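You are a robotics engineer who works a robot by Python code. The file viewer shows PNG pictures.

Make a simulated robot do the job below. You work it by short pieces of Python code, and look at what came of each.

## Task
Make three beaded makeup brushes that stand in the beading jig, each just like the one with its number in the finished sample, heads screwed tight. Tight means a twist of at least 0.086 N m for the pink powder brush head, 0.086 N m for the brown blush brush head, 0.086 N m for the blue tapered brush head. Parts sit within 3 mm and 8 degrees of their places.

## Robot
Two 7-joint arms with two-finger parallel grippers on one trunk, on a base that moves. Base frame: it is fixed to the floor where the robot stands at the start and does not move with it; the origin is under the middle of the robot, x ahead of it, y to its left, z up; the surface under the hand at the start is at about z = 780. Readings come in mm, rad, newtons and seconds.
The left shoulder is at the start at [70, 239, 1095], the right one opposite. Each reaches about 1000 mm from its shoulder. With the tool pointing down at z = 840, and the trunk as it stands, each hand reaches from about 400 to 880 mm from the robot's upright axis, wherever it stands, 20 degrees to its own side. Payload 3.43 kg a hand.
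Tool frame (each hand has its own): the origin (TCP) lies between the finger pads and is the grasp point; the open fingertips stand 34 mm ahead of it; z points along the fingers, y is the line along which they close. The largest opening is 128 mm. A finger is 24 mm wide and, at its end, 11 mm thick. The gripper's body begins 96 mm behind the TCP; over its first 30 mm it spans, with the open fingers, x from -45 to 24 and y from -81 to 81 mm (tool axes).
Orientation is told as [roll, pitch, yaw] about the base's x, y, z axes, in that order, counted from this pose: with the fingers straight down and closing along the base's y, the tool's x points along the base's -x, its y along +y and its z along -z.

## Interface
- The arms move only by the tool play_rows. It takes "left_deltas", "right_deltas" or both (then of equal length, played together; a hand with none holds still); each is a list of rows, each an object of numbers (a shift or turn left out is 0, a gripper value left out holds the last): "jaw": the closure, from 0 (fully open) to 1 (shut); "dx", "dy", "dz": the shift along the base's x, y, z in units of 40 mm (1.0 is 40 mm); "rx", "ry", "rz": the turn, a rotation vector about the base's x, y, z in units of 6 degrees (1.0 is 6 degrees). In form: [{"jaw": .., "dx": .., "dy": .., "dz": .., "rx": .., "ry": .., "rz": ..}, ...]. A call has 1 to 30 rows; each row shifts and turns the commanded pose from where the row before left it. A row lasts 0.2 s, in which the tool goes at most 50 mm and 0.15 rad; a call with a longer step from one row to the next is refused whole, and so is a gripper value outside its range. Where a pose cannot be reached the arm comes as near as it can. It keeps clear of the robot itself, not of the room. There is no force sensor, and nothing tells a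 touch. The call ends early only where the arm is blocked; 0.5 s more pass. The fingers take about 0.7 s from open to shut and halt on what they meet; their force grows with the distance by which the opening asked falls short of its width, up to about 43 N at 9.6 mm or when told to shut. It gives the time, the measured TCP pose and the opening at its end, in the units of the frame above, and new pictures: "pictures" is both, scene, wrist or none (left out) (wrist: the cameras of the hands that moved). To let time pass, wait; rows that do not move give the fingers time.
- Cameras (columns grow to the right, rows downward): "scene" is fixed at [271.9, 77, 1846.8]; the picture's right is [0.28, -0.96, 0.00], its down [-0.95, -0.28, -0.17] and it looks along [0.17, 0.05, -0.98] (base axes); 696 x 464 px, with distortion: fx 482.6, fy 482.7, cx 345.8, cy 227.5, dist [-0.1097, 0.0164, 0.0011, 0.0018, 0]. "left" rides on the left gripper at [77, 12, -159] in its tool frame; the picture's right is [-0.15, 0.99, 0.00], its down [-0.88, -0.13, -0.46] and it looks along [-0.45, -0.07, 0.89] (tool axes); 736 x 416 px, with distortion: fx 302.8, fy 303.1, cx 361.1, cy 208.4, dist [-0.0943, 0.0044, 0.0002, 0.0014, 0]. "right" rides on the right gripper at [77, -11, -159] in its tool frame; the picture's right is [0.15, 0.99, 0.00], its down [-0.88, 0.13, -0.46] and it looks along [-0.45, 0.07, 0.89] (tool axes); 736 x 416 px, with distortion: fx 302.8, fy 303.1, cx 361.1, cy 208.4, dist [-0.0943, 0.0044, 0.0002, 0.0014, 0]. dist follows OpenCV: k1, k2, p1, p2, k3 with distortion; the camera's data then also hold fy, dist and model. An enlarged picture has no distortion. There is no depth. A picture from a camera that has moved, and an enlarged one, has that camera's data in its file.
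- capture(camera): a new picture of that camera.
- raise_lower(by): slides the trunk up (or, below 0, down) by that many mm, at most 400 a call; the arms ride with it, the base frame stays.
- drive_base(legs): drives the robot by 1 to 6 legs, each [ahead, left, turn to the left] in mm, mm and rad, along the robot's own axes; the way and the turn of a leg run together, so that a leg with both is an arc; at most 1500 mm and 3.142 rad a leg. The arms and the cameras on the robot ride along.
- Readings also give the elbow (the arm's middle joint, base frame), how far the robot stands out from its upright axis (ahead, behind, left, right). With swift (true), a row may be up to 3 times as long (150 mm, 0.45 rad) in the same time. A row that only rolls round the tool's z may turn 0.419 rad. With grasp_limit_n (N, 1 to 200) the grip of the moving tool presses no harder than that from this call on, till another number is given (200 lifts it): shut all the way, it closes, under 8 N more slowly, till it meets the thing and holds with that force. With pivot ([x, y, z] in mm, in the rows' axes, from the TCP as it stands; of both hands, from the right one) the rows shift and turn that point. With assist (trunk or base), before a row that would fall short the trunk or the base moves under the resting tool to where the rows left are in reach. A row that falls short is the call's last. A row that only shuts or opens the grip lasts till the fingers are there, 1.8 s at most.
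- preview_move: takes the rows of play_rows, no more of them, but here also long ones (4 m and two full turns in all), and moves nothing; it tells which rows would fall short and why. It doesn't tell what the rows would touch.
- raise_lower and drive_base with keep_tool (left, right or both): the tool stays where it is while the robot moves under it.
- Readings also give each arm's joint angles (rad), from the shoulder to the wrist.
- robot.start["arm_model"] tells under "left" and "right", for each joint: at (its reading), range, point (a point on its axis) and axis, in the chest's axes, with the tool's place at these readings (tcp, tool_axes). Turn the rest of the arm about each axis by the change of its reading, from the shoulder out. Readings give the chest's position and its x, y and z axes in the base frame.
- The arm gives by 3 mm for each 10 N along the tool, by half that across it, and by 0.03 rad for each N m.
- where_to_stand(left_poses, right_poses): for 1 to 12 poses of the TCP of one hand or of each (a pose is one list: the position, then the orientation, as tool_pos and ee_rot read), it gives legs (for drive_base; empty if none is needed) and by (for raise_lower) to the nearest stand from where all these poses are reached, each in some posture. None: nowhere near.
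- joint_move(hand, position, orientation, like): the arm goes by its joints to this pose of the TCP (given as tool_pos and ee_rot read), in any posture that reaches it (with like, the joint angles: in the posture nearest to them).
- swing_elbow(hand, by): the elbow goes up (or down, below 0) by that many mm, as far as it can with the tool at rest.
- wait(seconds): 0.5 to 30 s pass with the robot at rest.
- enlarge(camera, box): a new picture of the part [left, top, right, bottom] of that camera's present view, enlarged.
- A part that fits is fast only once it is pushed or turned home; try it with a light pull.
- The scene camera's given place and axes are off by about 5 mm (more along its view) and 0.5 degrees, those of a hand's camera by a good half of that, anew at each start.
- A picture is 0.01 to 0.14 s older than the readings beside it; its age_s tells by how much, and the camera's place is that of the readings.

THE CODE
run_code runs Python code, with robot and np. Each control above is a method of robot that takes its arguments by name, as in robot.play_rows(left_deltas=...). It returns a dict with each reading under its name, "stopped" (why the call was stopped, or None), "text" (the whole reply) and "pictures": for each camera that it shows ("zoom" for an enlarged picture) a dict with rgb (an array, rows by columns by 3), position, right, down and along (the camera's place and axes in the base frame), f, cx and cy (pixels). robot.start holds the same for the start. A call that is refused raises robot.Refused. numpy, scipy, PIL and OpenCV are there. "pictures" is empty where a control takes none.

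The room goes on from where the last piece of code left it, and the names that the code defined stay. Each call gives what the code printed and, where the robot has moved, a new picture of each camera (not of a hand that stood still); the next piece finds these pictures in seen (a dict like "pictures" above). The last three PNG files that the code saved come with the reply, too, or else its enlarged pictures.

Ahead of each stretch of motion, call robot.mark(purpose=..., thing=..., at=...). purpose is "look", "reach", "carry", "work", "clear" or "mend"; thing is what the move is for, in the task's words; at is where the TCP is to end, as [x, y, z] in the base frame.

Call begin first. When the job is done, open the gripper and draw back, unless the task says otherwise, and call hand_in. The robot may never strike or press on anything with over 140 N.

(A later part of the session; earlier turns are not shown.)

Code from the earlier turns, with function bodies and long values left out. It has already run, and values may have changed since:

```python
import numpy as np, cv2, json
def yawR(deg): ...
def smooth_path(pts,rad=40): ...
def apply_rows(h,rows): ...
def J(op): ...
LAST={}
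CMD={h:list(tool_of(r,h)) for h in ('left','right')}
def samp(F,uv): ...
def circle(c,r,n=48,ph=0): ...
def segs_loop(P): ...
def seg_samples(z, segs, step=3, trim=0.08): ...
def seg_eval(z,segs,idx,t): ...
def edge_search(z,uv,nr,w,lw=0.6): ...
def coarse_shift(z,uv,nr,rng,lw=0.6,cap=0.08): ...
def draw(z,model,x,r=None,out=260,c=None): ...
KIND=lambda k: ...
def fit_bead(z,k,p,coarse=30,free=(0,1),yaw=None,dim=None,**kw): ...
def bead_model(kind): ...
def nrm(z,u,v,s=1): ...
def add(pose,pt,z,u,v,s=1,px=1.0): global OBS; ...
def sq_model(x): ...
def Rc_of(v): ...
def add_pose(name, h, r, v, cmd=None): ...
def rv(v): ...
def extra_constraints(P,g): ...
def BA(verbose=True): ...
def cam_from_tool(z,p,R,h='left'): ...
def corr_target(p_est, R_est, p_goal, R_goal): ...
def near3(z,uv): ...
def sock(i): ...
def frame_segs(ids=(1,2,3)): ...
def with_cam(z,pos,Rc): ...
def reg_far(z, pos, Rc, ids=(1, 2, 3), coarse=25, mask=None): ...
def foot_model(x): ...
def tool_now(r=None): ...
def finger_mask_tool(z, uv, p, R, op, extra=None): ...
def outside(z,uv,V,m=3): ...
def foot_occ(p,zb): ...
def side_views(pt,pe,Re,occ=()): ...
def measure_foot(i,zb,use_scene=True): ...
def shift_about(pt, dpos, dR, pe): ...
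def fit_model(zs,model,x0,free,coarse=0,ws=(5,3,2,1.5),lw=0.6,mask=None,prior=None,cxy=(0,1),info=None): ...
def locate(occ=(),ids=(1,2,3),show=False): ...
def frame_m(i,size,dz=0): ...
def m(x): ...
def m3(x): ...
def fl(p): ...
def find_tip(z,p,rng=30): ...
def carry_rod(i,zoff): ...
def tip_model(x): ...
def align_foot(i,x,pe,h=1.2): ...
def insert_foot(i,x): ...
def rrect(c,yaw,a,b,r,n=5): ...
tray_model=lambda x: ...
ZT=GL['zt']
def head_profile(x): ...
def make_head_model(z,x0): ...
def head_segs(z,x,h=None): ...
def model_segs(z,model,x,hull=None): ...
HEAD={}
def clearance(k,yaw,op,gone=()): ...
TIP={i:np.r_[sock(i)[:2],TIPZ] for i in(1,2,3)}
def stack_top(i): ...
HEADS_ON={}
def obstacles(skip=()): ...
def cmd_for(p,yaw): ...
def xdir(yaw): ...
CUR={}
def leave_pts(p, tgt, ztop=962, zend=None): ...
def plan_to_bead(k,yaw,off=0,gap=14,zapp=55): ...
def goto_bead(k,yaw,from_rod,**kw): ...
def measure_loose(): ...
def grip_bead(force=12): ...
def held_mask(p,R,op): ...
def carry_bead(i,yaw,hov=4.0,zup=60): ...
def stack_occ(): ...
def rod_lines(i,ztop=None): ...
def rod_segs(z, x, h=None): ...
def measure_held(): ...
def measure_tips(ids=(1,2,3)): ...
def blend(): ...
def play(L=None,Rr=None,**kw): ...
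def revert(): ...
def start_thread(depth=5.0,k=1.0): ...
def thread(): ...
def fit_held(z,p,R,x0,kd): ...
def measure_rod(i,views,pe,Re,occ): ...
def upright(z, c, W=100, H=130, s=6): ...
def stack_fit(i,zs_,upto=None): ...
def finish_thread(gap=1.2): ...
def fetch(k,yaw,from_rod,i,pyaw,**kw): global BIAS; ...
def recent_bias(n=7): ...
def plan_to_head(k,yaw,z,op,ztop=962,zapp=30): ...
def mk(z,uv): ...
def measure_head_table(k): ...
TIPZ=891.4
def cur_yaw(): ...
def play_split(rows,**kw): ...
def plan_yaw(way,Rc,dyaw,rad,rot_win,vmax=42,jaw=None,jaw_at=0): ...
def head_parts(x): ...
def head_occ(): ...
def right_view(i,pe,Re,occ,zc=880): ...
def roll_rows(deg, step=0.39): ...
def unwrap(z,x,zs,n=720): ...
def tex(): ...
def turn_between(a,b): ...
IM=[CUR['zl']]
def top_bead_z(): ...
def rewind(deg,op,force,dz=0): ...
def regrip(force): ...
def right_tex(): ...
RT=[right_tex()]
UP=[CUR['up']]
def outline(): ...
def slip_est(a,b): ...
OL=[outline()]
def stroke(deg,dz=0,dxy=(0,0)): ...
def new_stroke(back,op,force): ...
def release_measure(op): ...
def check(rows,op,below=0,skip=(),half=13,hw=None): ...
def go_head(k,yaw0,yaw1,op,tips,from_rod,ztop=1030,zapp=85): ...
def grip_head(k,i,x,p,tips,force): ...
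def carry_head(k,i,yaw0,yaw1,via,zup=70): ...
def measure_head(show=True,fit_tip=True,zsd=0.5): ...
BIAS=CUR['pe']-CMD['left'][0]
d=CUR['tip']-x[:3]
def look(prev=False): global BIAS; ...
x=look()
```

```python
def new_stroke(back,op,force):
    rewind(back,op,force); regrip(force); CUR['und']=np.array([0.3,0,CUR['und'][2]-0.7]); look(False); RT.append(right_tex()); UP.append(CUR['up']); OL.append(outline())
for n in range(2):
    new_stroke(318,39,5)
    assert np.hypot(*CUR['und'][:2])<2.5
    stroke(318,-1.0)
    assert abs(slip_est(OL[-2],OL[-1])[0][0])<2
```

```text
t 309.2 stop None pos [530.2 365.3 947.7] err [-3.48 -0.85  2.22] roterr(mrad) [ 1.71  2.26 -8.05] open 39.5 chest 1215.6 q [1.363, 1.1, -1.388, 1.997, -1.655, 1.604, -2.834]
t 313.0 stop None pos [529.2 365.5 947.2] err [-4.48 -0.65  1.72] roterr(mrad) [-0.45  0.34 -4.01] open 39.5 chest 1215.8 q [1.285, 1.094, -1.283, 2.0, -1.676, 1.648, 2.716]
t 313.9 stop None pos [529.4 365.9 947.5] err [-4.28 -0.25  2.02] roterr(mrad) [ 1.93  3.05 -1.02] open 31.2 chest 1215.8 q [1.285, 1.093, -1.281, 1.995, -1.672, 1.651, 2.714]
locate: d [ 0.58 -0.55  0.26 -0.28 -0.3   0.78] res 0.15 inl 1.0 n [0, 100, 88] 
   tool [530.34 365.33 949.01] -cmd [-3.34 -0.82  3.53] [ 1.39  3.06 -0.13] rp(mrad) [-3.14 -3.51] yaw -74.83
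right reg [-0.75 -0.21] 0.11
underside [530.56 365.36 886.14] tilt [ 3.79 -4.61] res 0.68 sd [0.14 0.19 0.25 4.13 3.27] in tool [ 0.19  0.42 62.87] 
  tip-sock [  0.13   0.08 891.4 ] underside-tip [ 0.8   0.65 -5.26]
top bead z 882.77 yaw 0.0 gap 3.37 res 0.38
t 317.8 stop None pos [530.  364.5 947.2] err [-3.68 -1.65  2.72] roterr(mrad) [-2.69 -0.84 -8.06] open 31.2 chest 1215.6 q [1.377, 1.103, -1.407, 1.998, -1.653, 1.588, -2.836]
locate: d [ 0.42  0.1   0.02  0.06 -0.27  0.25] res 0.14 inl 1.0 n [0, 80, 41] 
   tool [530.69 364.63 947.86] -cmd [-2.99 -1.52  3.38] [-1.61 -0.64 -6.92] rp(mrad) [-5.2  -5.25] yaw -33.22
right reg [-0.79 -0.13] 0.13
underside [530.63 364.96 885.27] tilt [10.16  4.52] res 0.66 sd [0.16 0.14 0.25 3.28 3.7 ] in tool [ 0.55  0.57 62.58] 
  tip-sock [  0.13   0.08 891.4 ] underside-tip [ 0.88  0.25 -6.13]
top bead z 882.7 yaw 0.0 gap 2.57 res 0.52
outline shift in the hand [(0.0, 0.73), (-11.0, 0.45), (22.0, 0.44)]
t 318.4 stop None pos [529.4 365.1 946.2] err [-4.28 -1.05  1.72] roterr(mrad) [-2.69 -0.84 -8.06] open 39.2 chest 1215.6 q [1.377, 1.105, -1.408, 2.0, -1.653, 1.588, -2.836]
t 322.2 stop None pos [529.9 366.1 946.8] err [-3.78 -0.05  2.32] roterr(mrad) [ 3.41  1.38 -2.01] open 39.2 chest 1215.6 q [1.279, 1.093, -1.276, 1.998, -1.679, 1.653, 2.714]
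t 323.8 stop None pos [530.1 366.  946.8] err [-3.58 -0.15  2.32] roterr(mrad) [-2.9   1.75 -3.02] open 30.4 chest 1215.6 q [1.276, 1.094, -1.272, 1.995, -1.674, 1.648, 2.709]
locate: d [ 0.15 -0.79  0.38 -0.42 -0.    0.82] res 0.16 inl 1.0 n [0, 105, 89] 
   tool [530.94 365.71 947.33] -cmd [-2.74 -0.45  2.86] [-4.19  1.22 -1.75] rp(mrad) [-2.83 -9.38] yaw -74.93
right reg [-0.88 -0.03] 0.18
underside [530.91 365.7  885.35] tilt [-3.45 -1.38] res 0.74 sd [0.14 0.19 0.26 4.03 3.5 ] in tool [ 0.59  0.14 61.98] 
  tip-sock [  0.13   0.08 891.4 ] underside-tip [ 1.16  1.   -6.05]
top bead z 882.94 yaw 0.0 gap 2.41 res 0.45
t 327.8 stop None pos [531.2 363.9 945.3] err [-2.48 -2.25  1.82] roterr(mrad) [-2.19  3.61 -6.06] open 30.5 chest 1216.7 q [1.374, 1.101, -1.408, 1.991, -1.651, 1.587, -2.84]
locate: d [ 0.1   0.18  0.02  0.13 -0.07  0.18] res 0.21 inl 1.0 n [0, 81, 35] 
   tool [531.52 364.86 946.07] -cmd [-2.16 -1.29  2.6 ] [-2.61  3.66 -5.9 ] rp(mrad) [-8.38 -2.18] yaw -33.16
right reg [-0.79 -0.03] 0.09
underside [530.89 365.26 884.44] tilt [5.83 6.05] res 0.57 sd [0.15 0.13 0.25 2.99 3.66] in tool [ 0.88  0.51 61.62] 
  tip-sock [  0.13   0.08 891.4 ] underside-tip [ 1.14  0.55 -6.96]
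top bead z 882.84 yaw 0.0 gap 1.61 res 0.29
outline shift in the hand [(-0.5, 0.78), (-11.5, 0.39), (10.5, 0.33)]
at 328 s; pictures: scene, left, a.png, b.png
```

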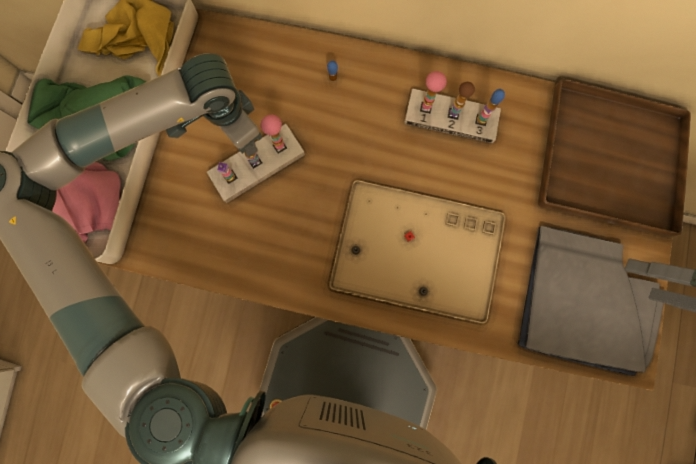

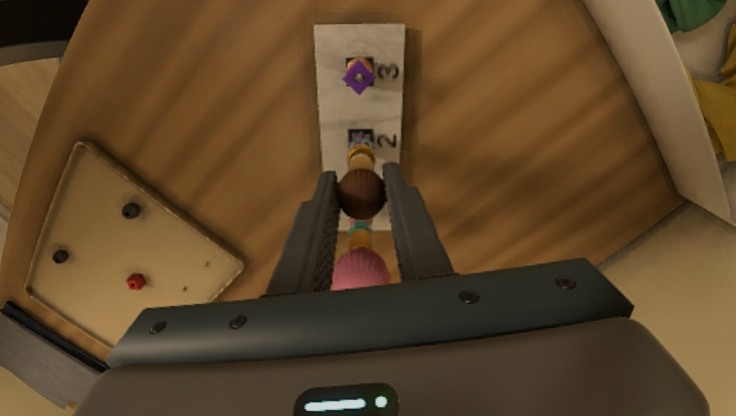

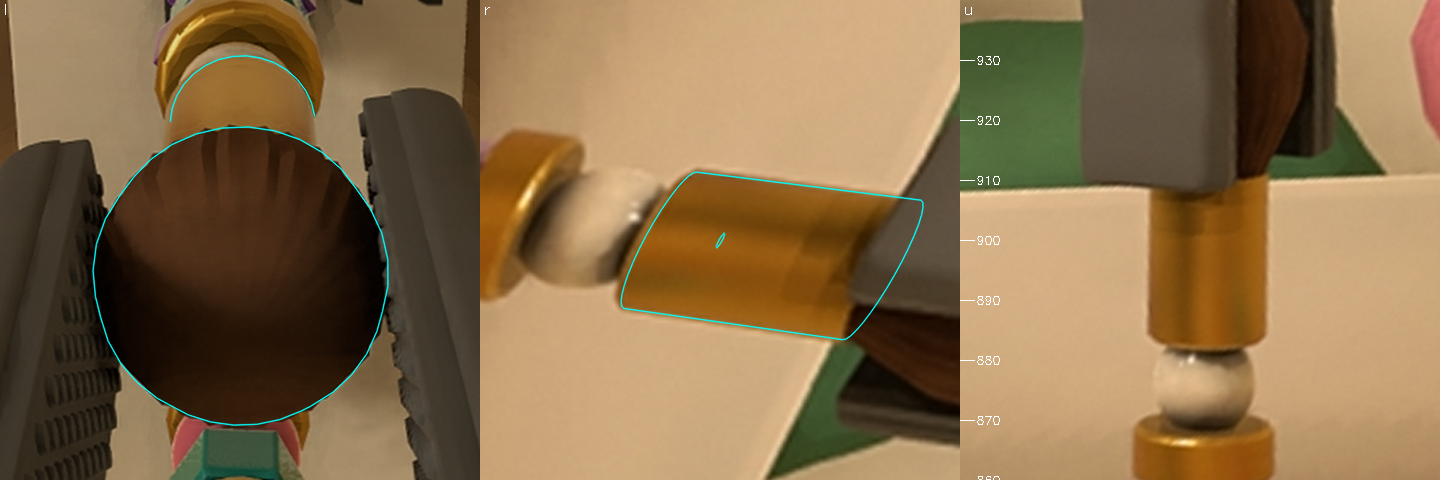

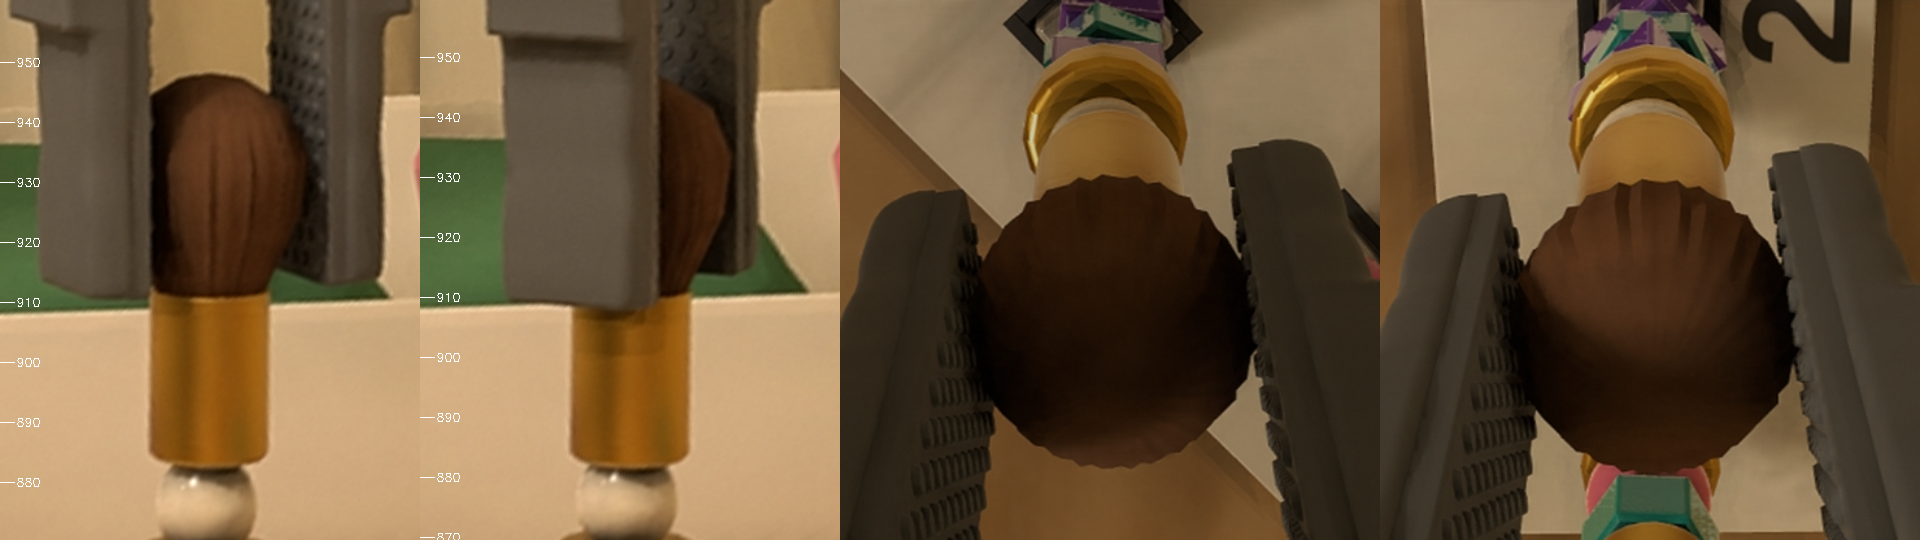

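```python
new_stroke(318,39,5.5)
stroke(210,-0.6,(-0.8,-0.3))
```

```text
t 328.4 stop None pos [530.  365.7 944.8] err [-3.68 -0.45  1.32] roterr(mrad) [-0.43 -4.69 -7.04] open 39.3 chest 1216.7 q [1.372, 1.105, -1.41, 2.0, -1.66, 1.583, -2.834]
t 332.2 stop None pos [530.  365.4 944.8] err [-3.68 -0.75  1.32] roterr(mrad) [ 2.71  0.15 -4.  ] open 39.3 chest 1213.5 q [1.29, 1.093, -1.29, 1.998, -1.676, 1.644, 2.716]
t 333.4 stop None pos [529.8 365.5 945. ] err [-3.88 -0.65  1.52] roterr(mrad) [ 3.42  1.38 -4.01] open 30.8 chest 1213.5 q [1.29, 1.093, -1.29, 1.998, -1.674, 1.648, 2.716]
locate: d [ 0.81 -0.75  0.45 -0.38 -0.41  0.87] res 0.19 inl 0.92 n [0, 104, 88] 
   tool [530.7  364.68 945.25] -cmd [-2.98 -1.47  1.78] [ 3.37  1.43 -2.52] rp(mrad) [-1.06 -2.03] yaw -74.97
right reg [-0.94 -0.02] 0.26
underside [530.56 365.56 884.48] tilt [-0.57 -2.08] res 0.75 sd [0.13 0.17 0.27 3.72 3.23] in tool [ 1.01  0.16 60.77] 
  tip-sock [  0.13   0.08 891.4 ] underside-tip [ 0.8   0.85 -6.92]
top bead z 882.97 yaw 0.0 gap 1.51 res 0.39
t 336.7 stop None pos [529.7 365.4 945.2] err [-3.18 -0.45  2.32] roterr(mrad) [ 1.04  3.19 -7.01] open 31.1 chest 1213.3 q [1.356, 1.1, -1.381, 1.998, -1.656, 1.606, -0.949]
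locate: d [-0.05 -0.57  0.53 -0.37  0.06  0.34] res 0.13 inl 1.0 n [123, 199, 141] 
   tool [530.2  364.82 945.2 ] -cmd [-2.67 -1.03  2.32] [ 0.78  4.64 -5.66] rp(mrad) [2.34 5.63] yaw 74.85
right reg [-0.86 -0.01] 0.25
underside [529.84 364.3  884.24] tilt [-11.99   6.87] res 0.65 sd [0.26 0.26 0.29 5.72 5.83] in tool [ 0.25  0.07 60.96] 
  tip-sock [  0.13   0.08 891.4 ] underside-tip [ 0.09 -0.41 -7.16]
top bead z 882.6 yaw 0.0 gap 1.64 res 0.39
outline shift in the hand [(1.5, 0.63), (-9.5, 0.48), (22.0, 0.26)]
at 337 s; pictures: scene, left, a.png, b.png
```

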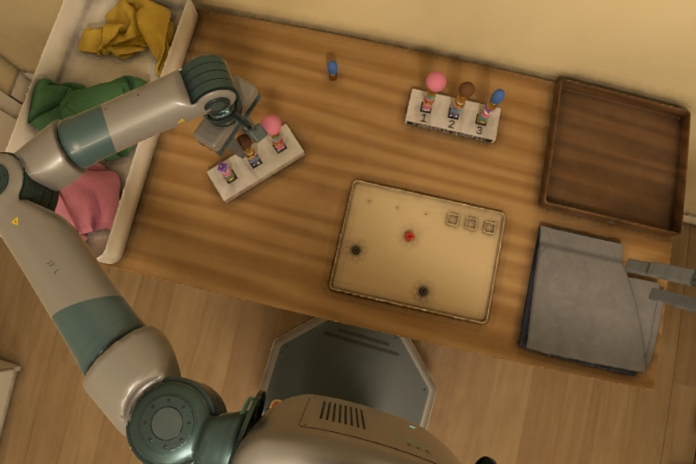

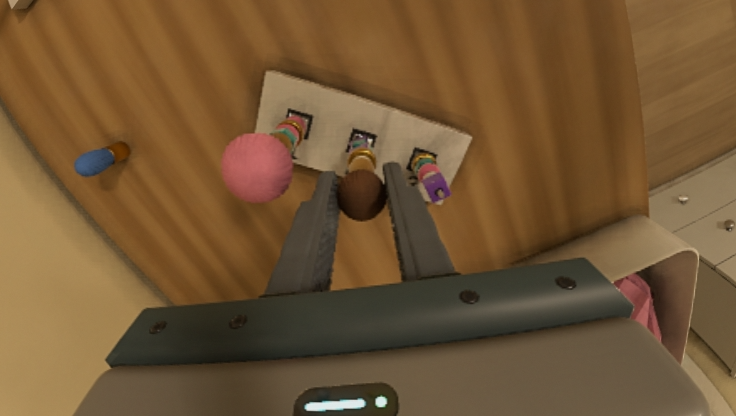

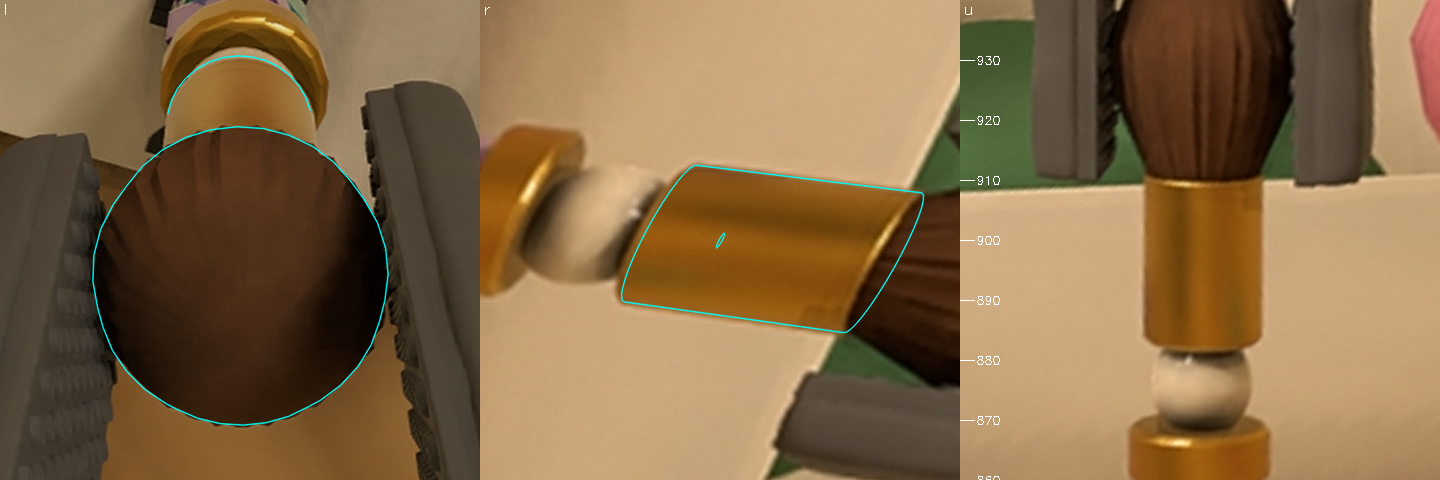

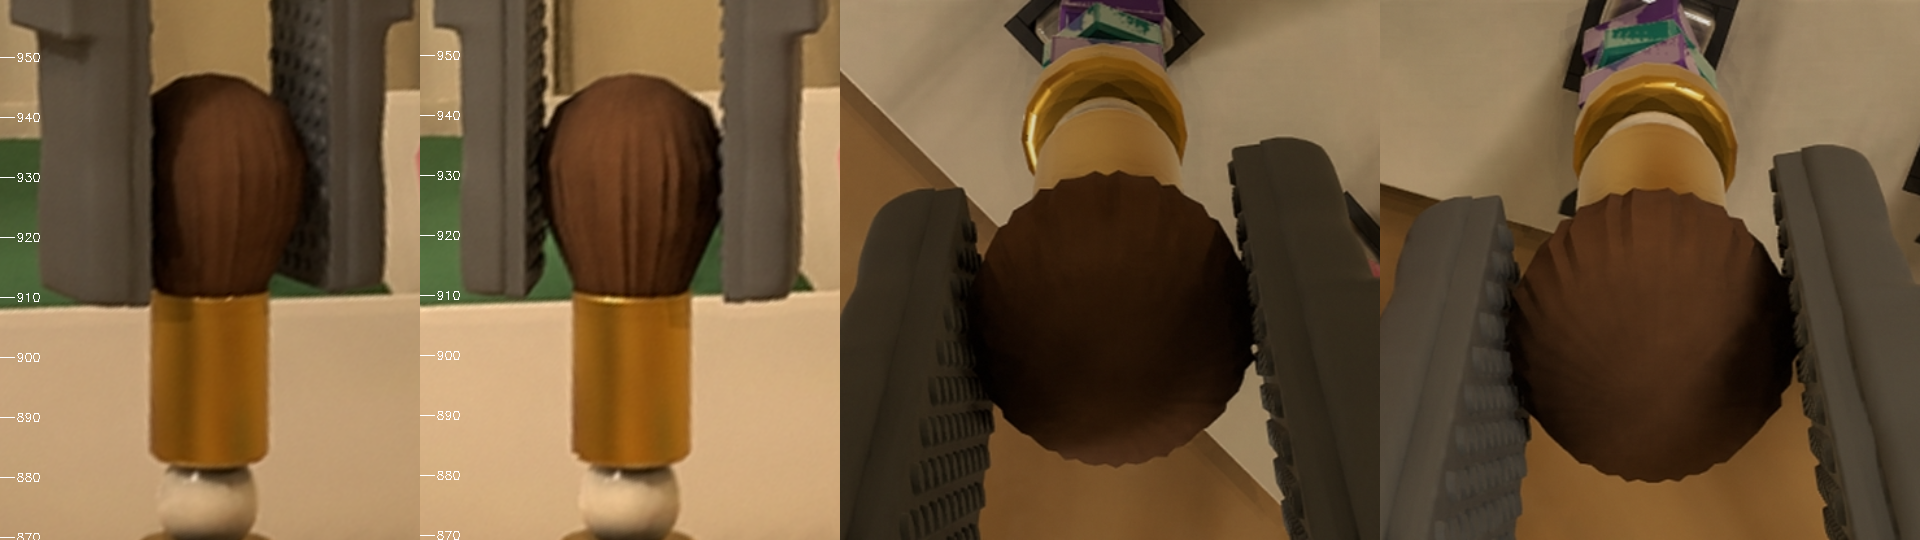

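```python
def turn_small(a,b):
    (A,Ma),(B,Mb)=a,b; out=[]
    for s in range(-30,100):
        Bs,Ms=np.roll(B,s,1),np.roll(Mb,s,1); m=Ma&Ms
        out.append(np.corrcoef(A[m],Bs[m])[0,1] if m.sum()>600 else -1)
    c=np.array(out); pk=[j for j in np.argsort(-c) if 0<j<len(c)-1 and c[j]>=c[j-1] and c[j]>=c[j+1]][:3]
    return [((int(j)-30)/2,round(float(c[j]),2)) for j in pk]
stroke(30); print('head turned (side view)',turn_small(RT[-2],RT[-1]))
```

```text
t 337.7 stop None pos [529.3 364.9 945.2] err [-3.58 -0.95  2.32] roterr(mrad) [4.17 5.18 1.58] open 31.2 chest 1213.3 q [1.354, 1.098, -1.379, 1.997, -1.658, 1.611, -1.464]
locate: d [ 0.35 -1.05 -0.08 -0.74 -0.25 -0.07] res 0.14 inl 1.0 n [150, 218, 130] 
   tool [529.65 364.32 945.16] -cmd [-3.22 -1.53  2.29] [3.99 5.99 0.71] rp(mrad) [2.44 4.71] yaw 45.21
right reg [-0.93 -0.02] 0.23
underside [530.18 364.57 884.12] tilt [-10.22   3.7 ] res 0.74 sd [0.16 0.21 0.27 4.46 3.66] in tool [-0.83 -0.35 61.04] 
  tip-sock [  0.13   0.08 891.4 ] underside-tip [ 0.43 -0.14 -7.28]
top bead z 882.36 yaw 0.0 gap 1.76 res 0.58
outline shift in the hand [(-4.0, 0.72), (6.0, 0.39), (-15.0, 0.32)]
head turned (side view) [(-0.5, 0.87), (25.0, 0.65), (12.0, 0.42)]
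at 338 s; pictures: scene, left, a.png, b.png
```

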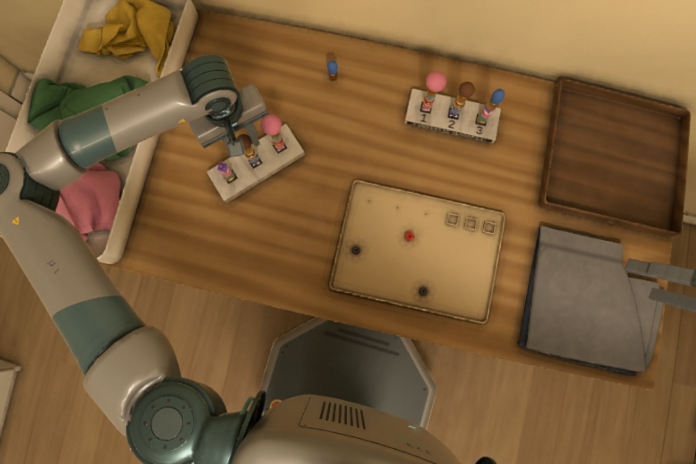

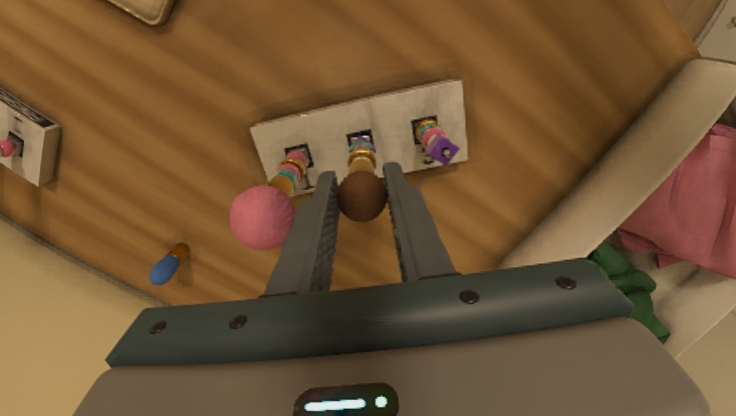

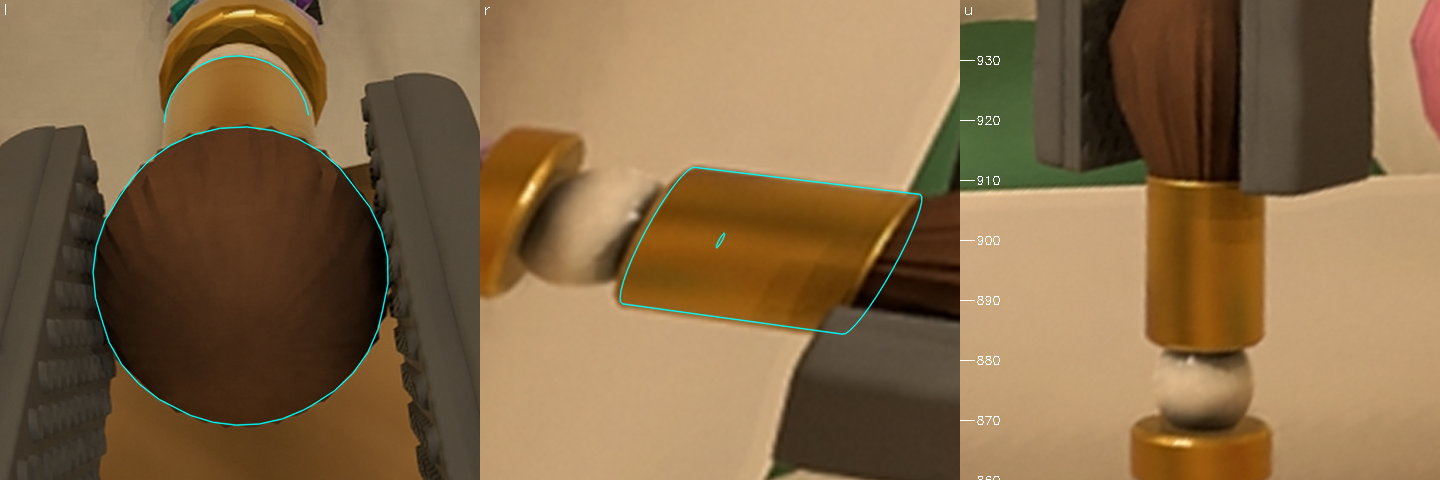

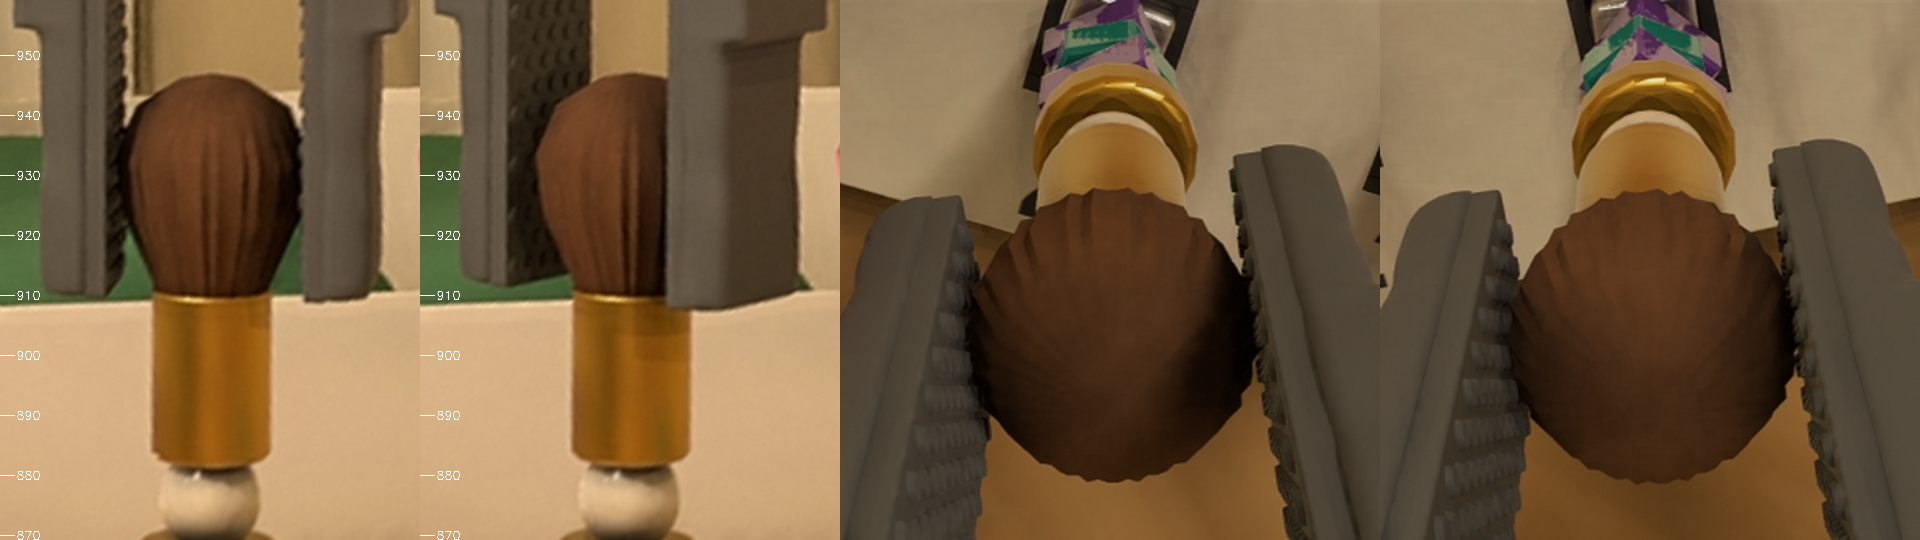

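```python
release_measure(40); print('head turned',turn_small(RT[-2],RT[-1]))
```

```text
t 338.5 stop None pos [529.4 365.3 944.7] err [-3.48 -0.55  1.82] roterr(mrad) [ 2.78 -0.49 -5.4 ] open 39.9 chest 1213.3 q [1.351, 1.101, -1.377, 2.002, -1.662, 1.604, -1.471]
locate: d [ 0.03 -0.45  0.17 -0.18  0.14 -0.65] res 0.12 inl 0.99 n [151, 216, 130] 
   tool [529.8  364.59 944.68] -cmd [-3.08 -1.27  1.8 ] [ 1.74 -0.65 -6.58] rp(mrad) [-3.85  1.62] yaw 44.79
right reg [-0.84 -0.05] 0.19
underside [529.37 364.14 883.95] tilt [-8.51 -4.84] res 0.67 sd [0.14 0.19 0.26 3.89 3.31] in tool [ 0.52  0.22 60.73] 
  tip-sock [  0.13   0.08 891.4 ] underside-tip [-0.39 -0.57 -7.45]
top bead z 882.6 yaw 0.0 gap 1.35 res 0.34
spring-back mrad [-2.27 -6.63 -7.3 ] -> N m 0.24343657791355533 joints [-0.    0.    0.    0.   -0.   -0.01 -0.01]
head turned [(-1.5, 0.84), (-14.0, 0.48), (12.0, 0.36)]
at 338 s; pictures: scene, left, a.png, b.png
```

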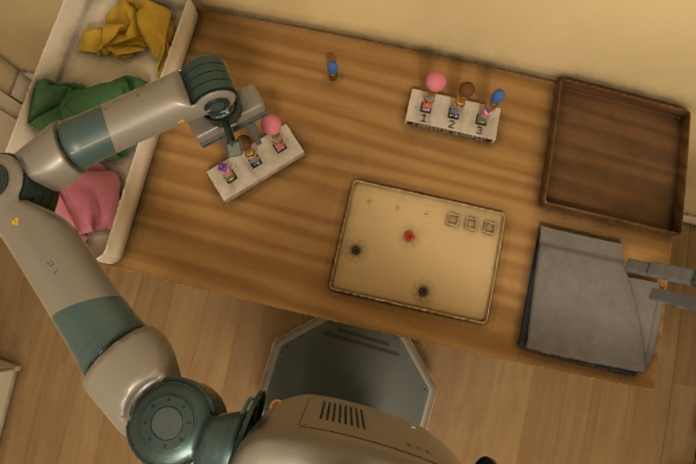

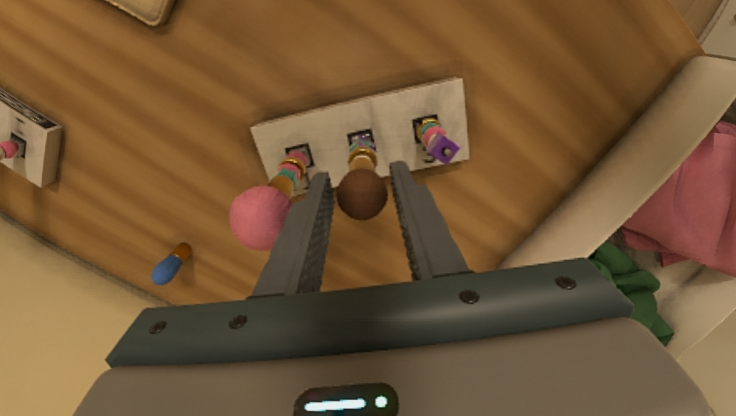

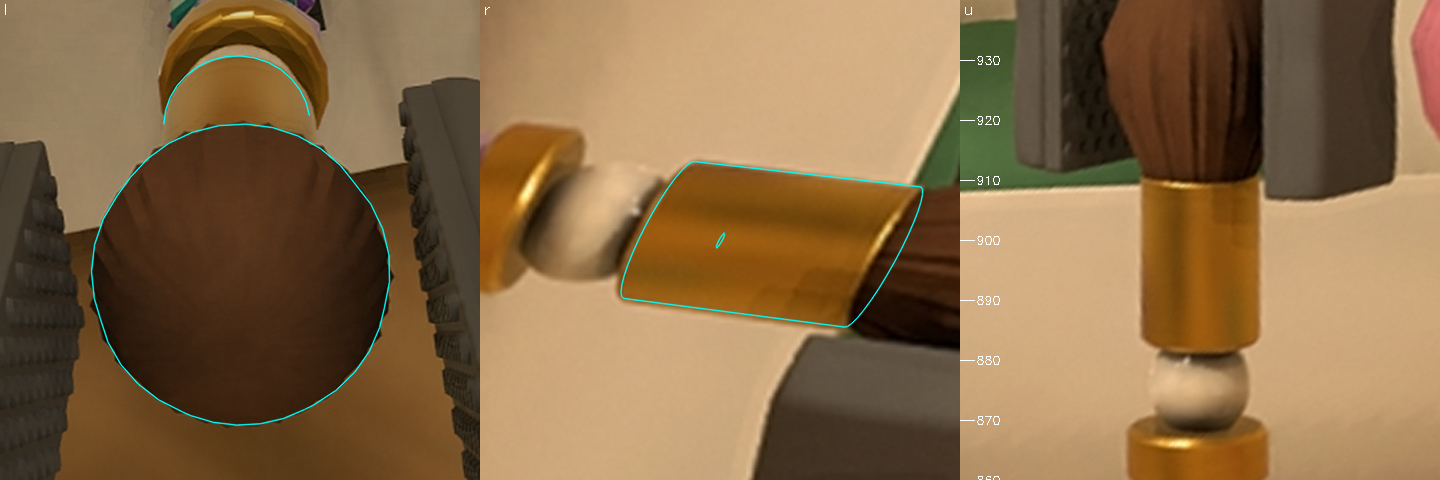

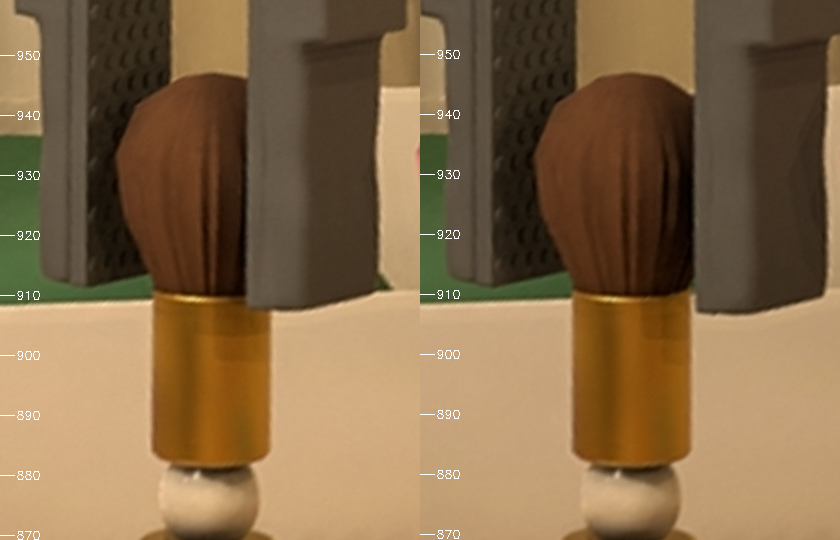

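```python
import inspect
HEADS_ON[2]='brown'
print(HEAD, TIP, BIAS, CMD['left'][0])
```

```text
{'pink': array([656.73, -46.22, 781.24,   9.6 ,  26.46,  70.85,  14.  ,  19.48,  21.27,  19.45,  15.39,   8.19]), 'brown': array([ 628.64, -211.16,  781.24,    9.6 ,   26.5 ,   61.55,   12.  ,   14.76,   16.01,   15.04,   12.75,    5.  ]), 'blue': array([786.81, 259.53, 781.24,   9.6 ,  26.73,  69.53,  10.66,  11.84,  12.15,  10.88,   8.84,   3.37])} {1: array([578.42, 321.25, 891.4 ]), 2: array([529.75, 364.71, 891.4 ]), 3: array([479.99, 407.41, 891.4 ])} [-3.18 -0.55  1.82] [532.88 365.85 942.88]
at 338 s; pictures: none, as the robot has not moved
```

```python
r=robot.capture(camera='scene'); 
from PIL import Image
Image.fromarray(r['pictures']['scene']['rgb']).resize((1392,928)).save('a.png')
print(LAST['r']['left_joint angles'], ZT)
```

```text
[1.351, 1.101, -1.377, 2.002, -1.662, 1.604, -1.471] 781.2392472419954
at 338 s; pictures: a.png
```

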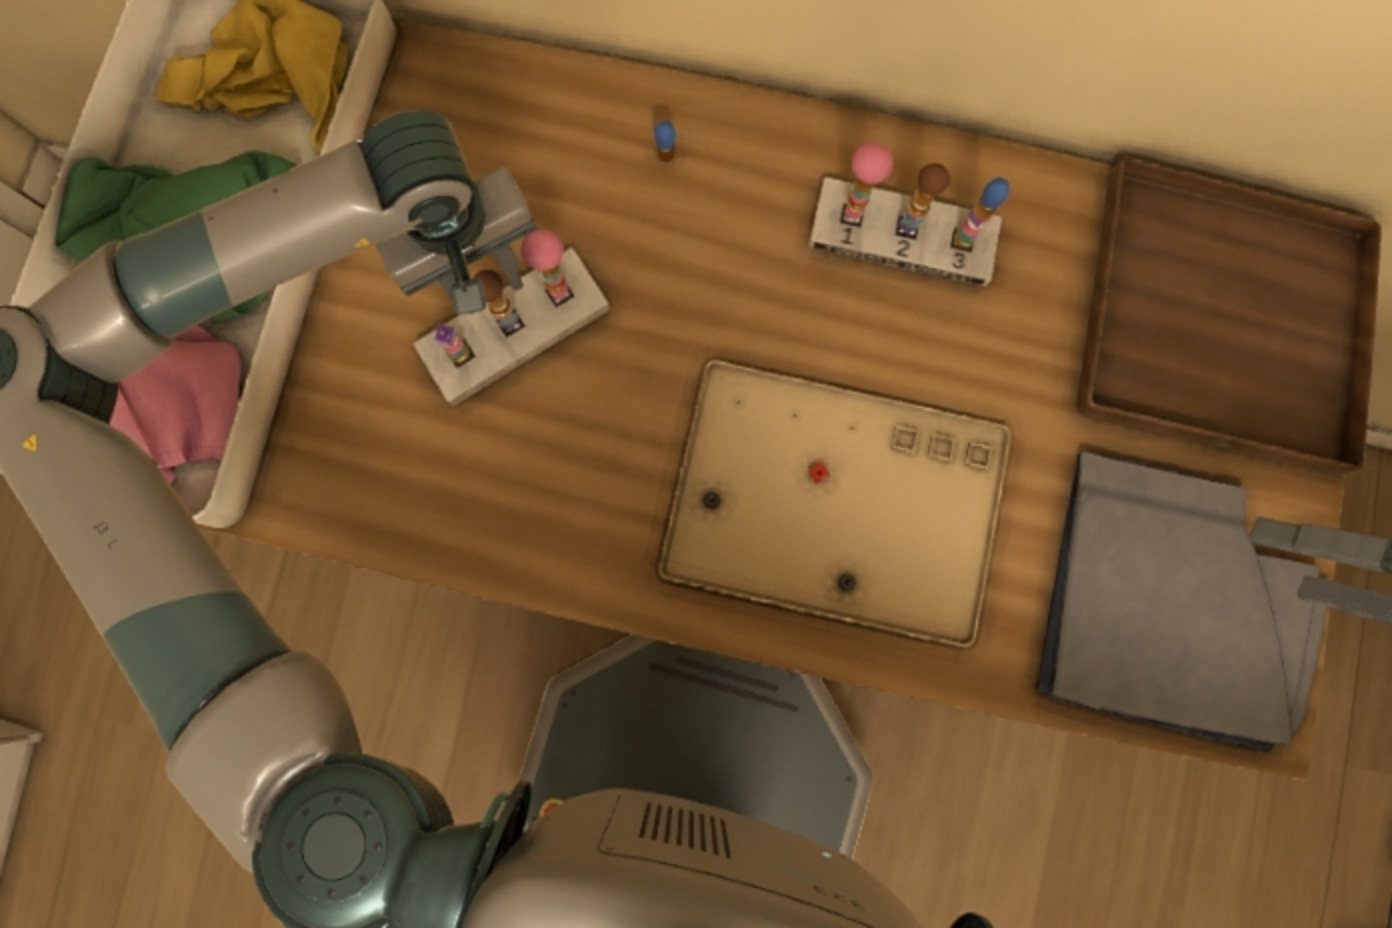

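```python
BIAS=np.array([-3.8,-1.0,1.0])
# dry run first
g=np.r_[HEAD['blue'][:2],ZT+30+34]; pc,Rc=cmd_for(g,25); p=CMD['left'][0]
d,L,far=leave_pts(p,pc); print(d,L,far)
way=[np.r_[p[:2],1030]]; rad=[32]
if far>20: way.append(np.r_[p[:2],1020]+d*min(far+55,L*0.7)); rad.append(40)
way+=[pc+[0,0,85],pc]; rad.append(35)
path,s=smooth_path([p]+way,rad); u0=(1030-32-p[2])/s[-1]
rows=plan_yaw(way,Rc,25-45,rad,(u0,1-50/s[-1]),jaw=J(42),jaw_at=u0); print(len(rows))
c=check(rows,42,skip=(2,'blue'))
t=robot.preview_move(left_deltas=rows)['text']; print(t[:600])
if c>4 and t.startswith('every row is in reach'):
    r=go_head('blue',45,25,42,30,2); print(r['stopped'],r['left_tool_pos'],r['left_joint angles'])
    x,p,R=measure_head_table('blue')
```

```text
[ 0.93 -0.38  0.  ] 278.42417255300654 58.87183146967661
13
clearance [('head1', 5.1), ('stack3', 32.2), ('stack1', 32.8)]
every row is in reach
13
clearance [('head1', 5.1), ('stack3', 32.2), ('stack1', 32.8)]
t 342.5 stop None pos [787.7 259.6 845.2] err [-2.91 -0.93  0.96] roterr(mrad) [ 3.87  6.36 -2.35] open 42.2 chest 1214.2 q [1.34, 0.393, -1.431, 0.834, -1.759, 1.466, -2.271]
None [787.7, 259.6, 845.2] [1.34, 0.393, -1.431, 0.834, -1.759, 1.466, -2.271]
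head [786.26 259.81 781.24] 0.8368056733323793 tool [787.74 259.78 845.75] head-tool [-1.47  0.04]
at 342 s; pictures: scene, left, a.png
```

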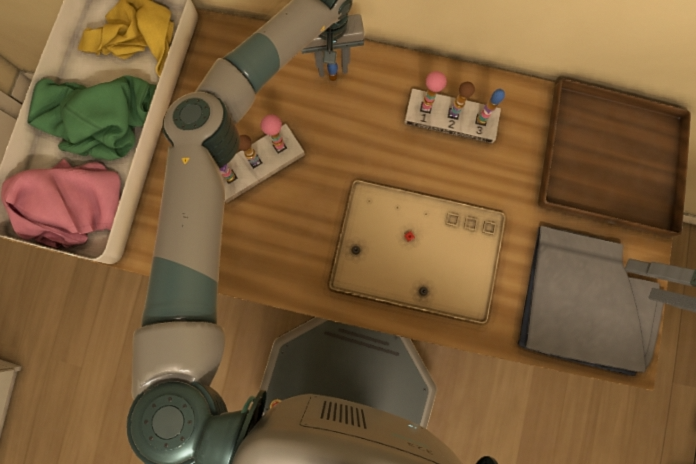

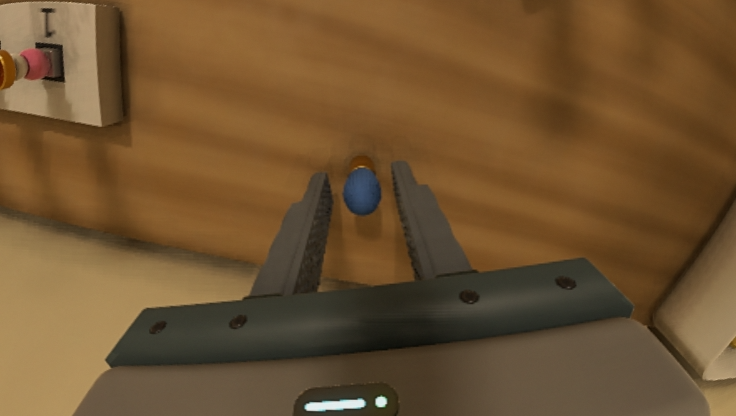

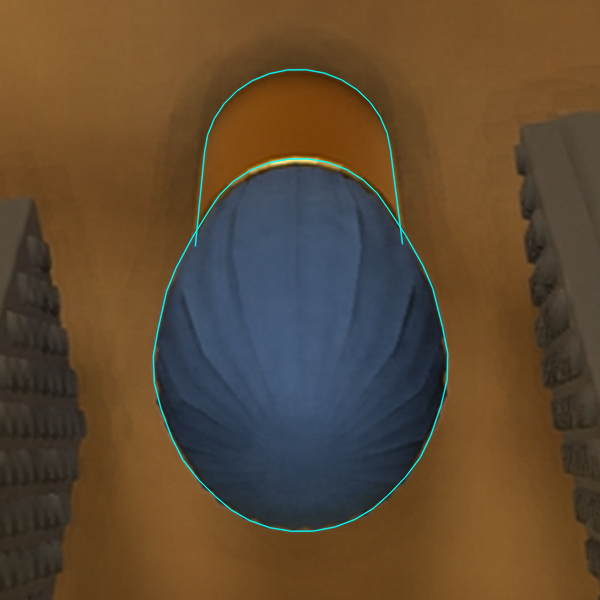

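```python
grip_head('blue',3,x,p,30,5)
# plan the carry without moving
BIAS=np.array([-3.3,-0.6,2.0])
def dry_carry(k,i,yaw0,yaw1,via,zup=70):
    R=yawR(yaw1); p=CMD['left'][0]; g=np.r_[TIP[i][:2],TIPZ+3.5]-R@CUR['und']; pc,Rc=cmd_for(g,yaw1)
    way=[p+[0,0,zup]]+[pc+v for v in via]+[pc+[0,0,20],pc]; rad=[35]+[45]*len(via)+[16]
    path,s=smooth_path([p]+way,rad)
    rows=plan_yaw(way,Rc,yaw1-yaw0,rad,(40/s[-1],1-25/s[-1]))
    print(len(rows),'len',s[-1]); c=check(rows,LAST['r']['left_opening'],below=CUR['und'][2]-33,skip=(i,k),half=HEAD[k][6:].max())
    for j in range(0,len(rows),3):
        a,b=apply_rows('left',rows[:j+1]); cam=a+b@[77,12,-159]
        print(j,a.round(0),'cam',cam.round(0),'maxx body',max((a+b@[bx,by,-110])[0] for bx in(-48,28) for by in(-84,84)).round(0))
    return rows
rows=dry_carry('blue',3,25,285,[np.array([80,70,24.])])
```

```text
t 344.6 stop None pos [786.3 259.6 845.8] err [-2.84 -0.97  2.07] roterr(mrad) [ 5.99  1.84 -1.34] open 22.6 chest 1214.2 q [1.34, 0.4, -1.433, 0.848, -1.761, 1.464, -2.26]
head [786.41 259.48 781.24] 0.7340512680599159 tool [786.45 259.67 846.15] head-tool [-0.04 -0.19]
underside in tool [-0.03 -0.29 64.46]
40 len 485.5706393156592
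clearance [('head2', 27.6), ('stack2', 37.2), ('rod2', 45.4)]
0 [789. 261. 848.] cam [ 714.  240. 1007.] maxx body 868.0
3 [789. 261. 882.] cam [ 714.  240. 1041.] maxx body 868.0
6 [777. 273. 915.] cam [ 716.  224. 1074.] maxx body 871.0
9 [750. 298. 925.] cam [ 714.  229. 1084.] maxx body 845.0
12 [723. 324. 933.] cam [ 718.  246. 1093.] maxx body 809.0
15 [696. 350. 942.] cam [ 722.  277. 1101.] maxx body 783.0
18 [669. 376. 950.] cam [ 723.  319. 1109.] maxx body 742.0
21 [642. 402. 958.] cam [ 714.  371. 1117.] maxx body 689.0
24 [616. 428. 966.] cam [ 693.  429. 1125.] maxx body 658.0
27 [588. 454. 974.] cam [ 659.  486. 1133.] maxx body 658.0
30 [553. 462. 980.] cam [ 605.  519. 1139.] maxx body 639.0
33 [521. 441. 979.] cam [ 545.  515. 1138.] maxx body 609.0
36 [492. 416. 977.] cam [ 485.  493. 1136.] maxx body 586.0
39 [484. 408. 957.] cam [ 475.  486. 1116.] maxx body 577.0
at 345 s; pictures: scene, left, a.png
```

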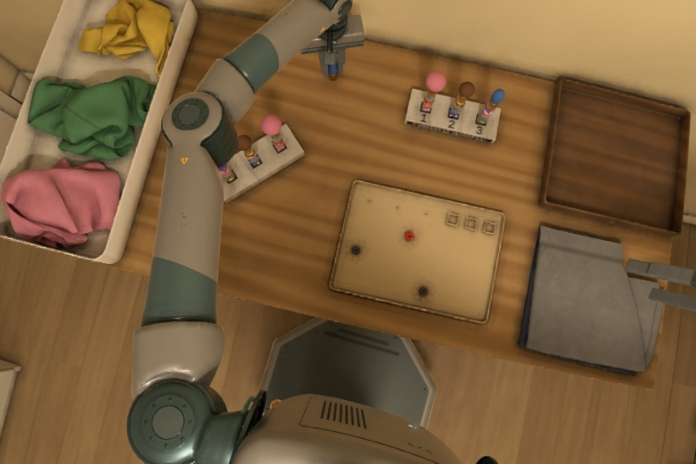

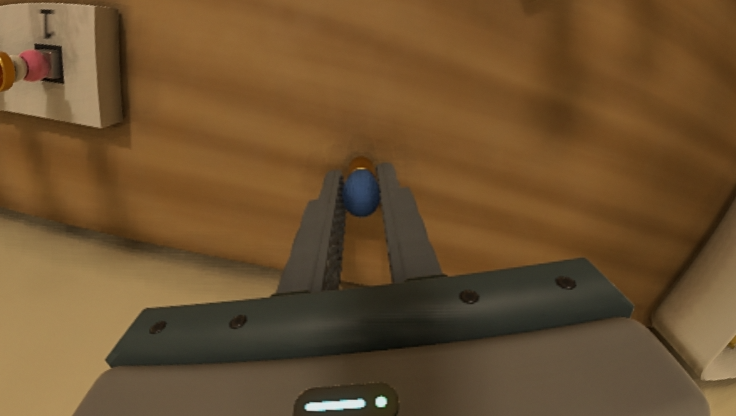

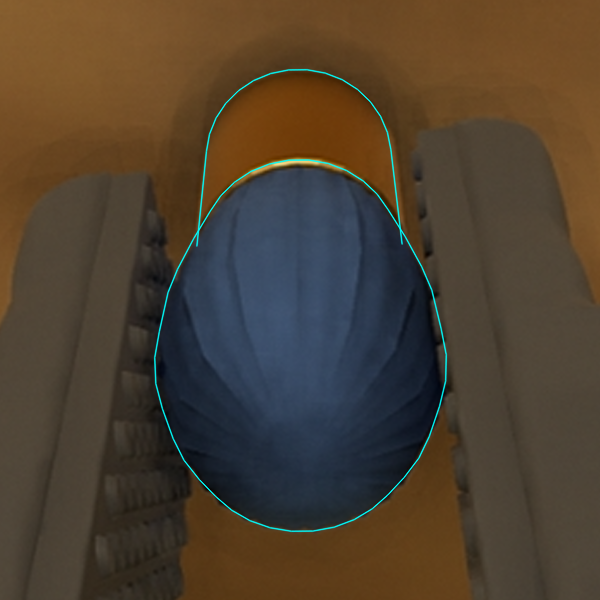

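```python
r=carry_head('blue',3,25,285,[np.array([80,70,24.])]); print(r['stopped'])
BIAS=recent_bias(1)
x=measure_head()
```

```text
40
clearance [('head2', 27.6), ('stack2', 37.2), ('rod2', 45.4)]
t 349.4 stop None pos [658.  383.3 955.6] err [-2.46 -1.37  3.29] roterr(mrad) [ 1.62  1.24 -3.33] open 22.6 chest 1214.7 q [1.353, 0.883, -1.279, 1.529, -1.721, 1.684, 0.098]
t 354.0 stop None pos [478.7 408.2 958.8] err [-4.87  0.09  1.44] roterr(mrad) [ 1.82  2.62 -6.01] open 22.6 chest 1214.0 q [1.234, 1.253, -1.215, 2.11, -1.639, 1.651, 2.665]
None
locate: d [ 0.76 -0.22  0.24 -0.26 -0.7  -0.13] res 0.08 inl 1.0 n [36, 30, 93] 
   tool [479.71 408.09 959.83] -cmd [-3.86 -0.02  2.48] [ 1.95  2.65 -6.03] rp(mrad) [-3.   -2.87] yaw -75.17
right reg [-0.84 -0.01] 0.11
underside [479.7  408.1  895.26] tilt [-3.82 -1.62] res 0.64 sd [0.1  0.14 0.39 2.87 2.67] in tool [ 0.19  0.18 64.57] 
  tip-sock [ -0.72   0.08 891.39] underside-tip [-0.31  0.69  3.87]
at 354 s; pictures: scene, left, a.png
```

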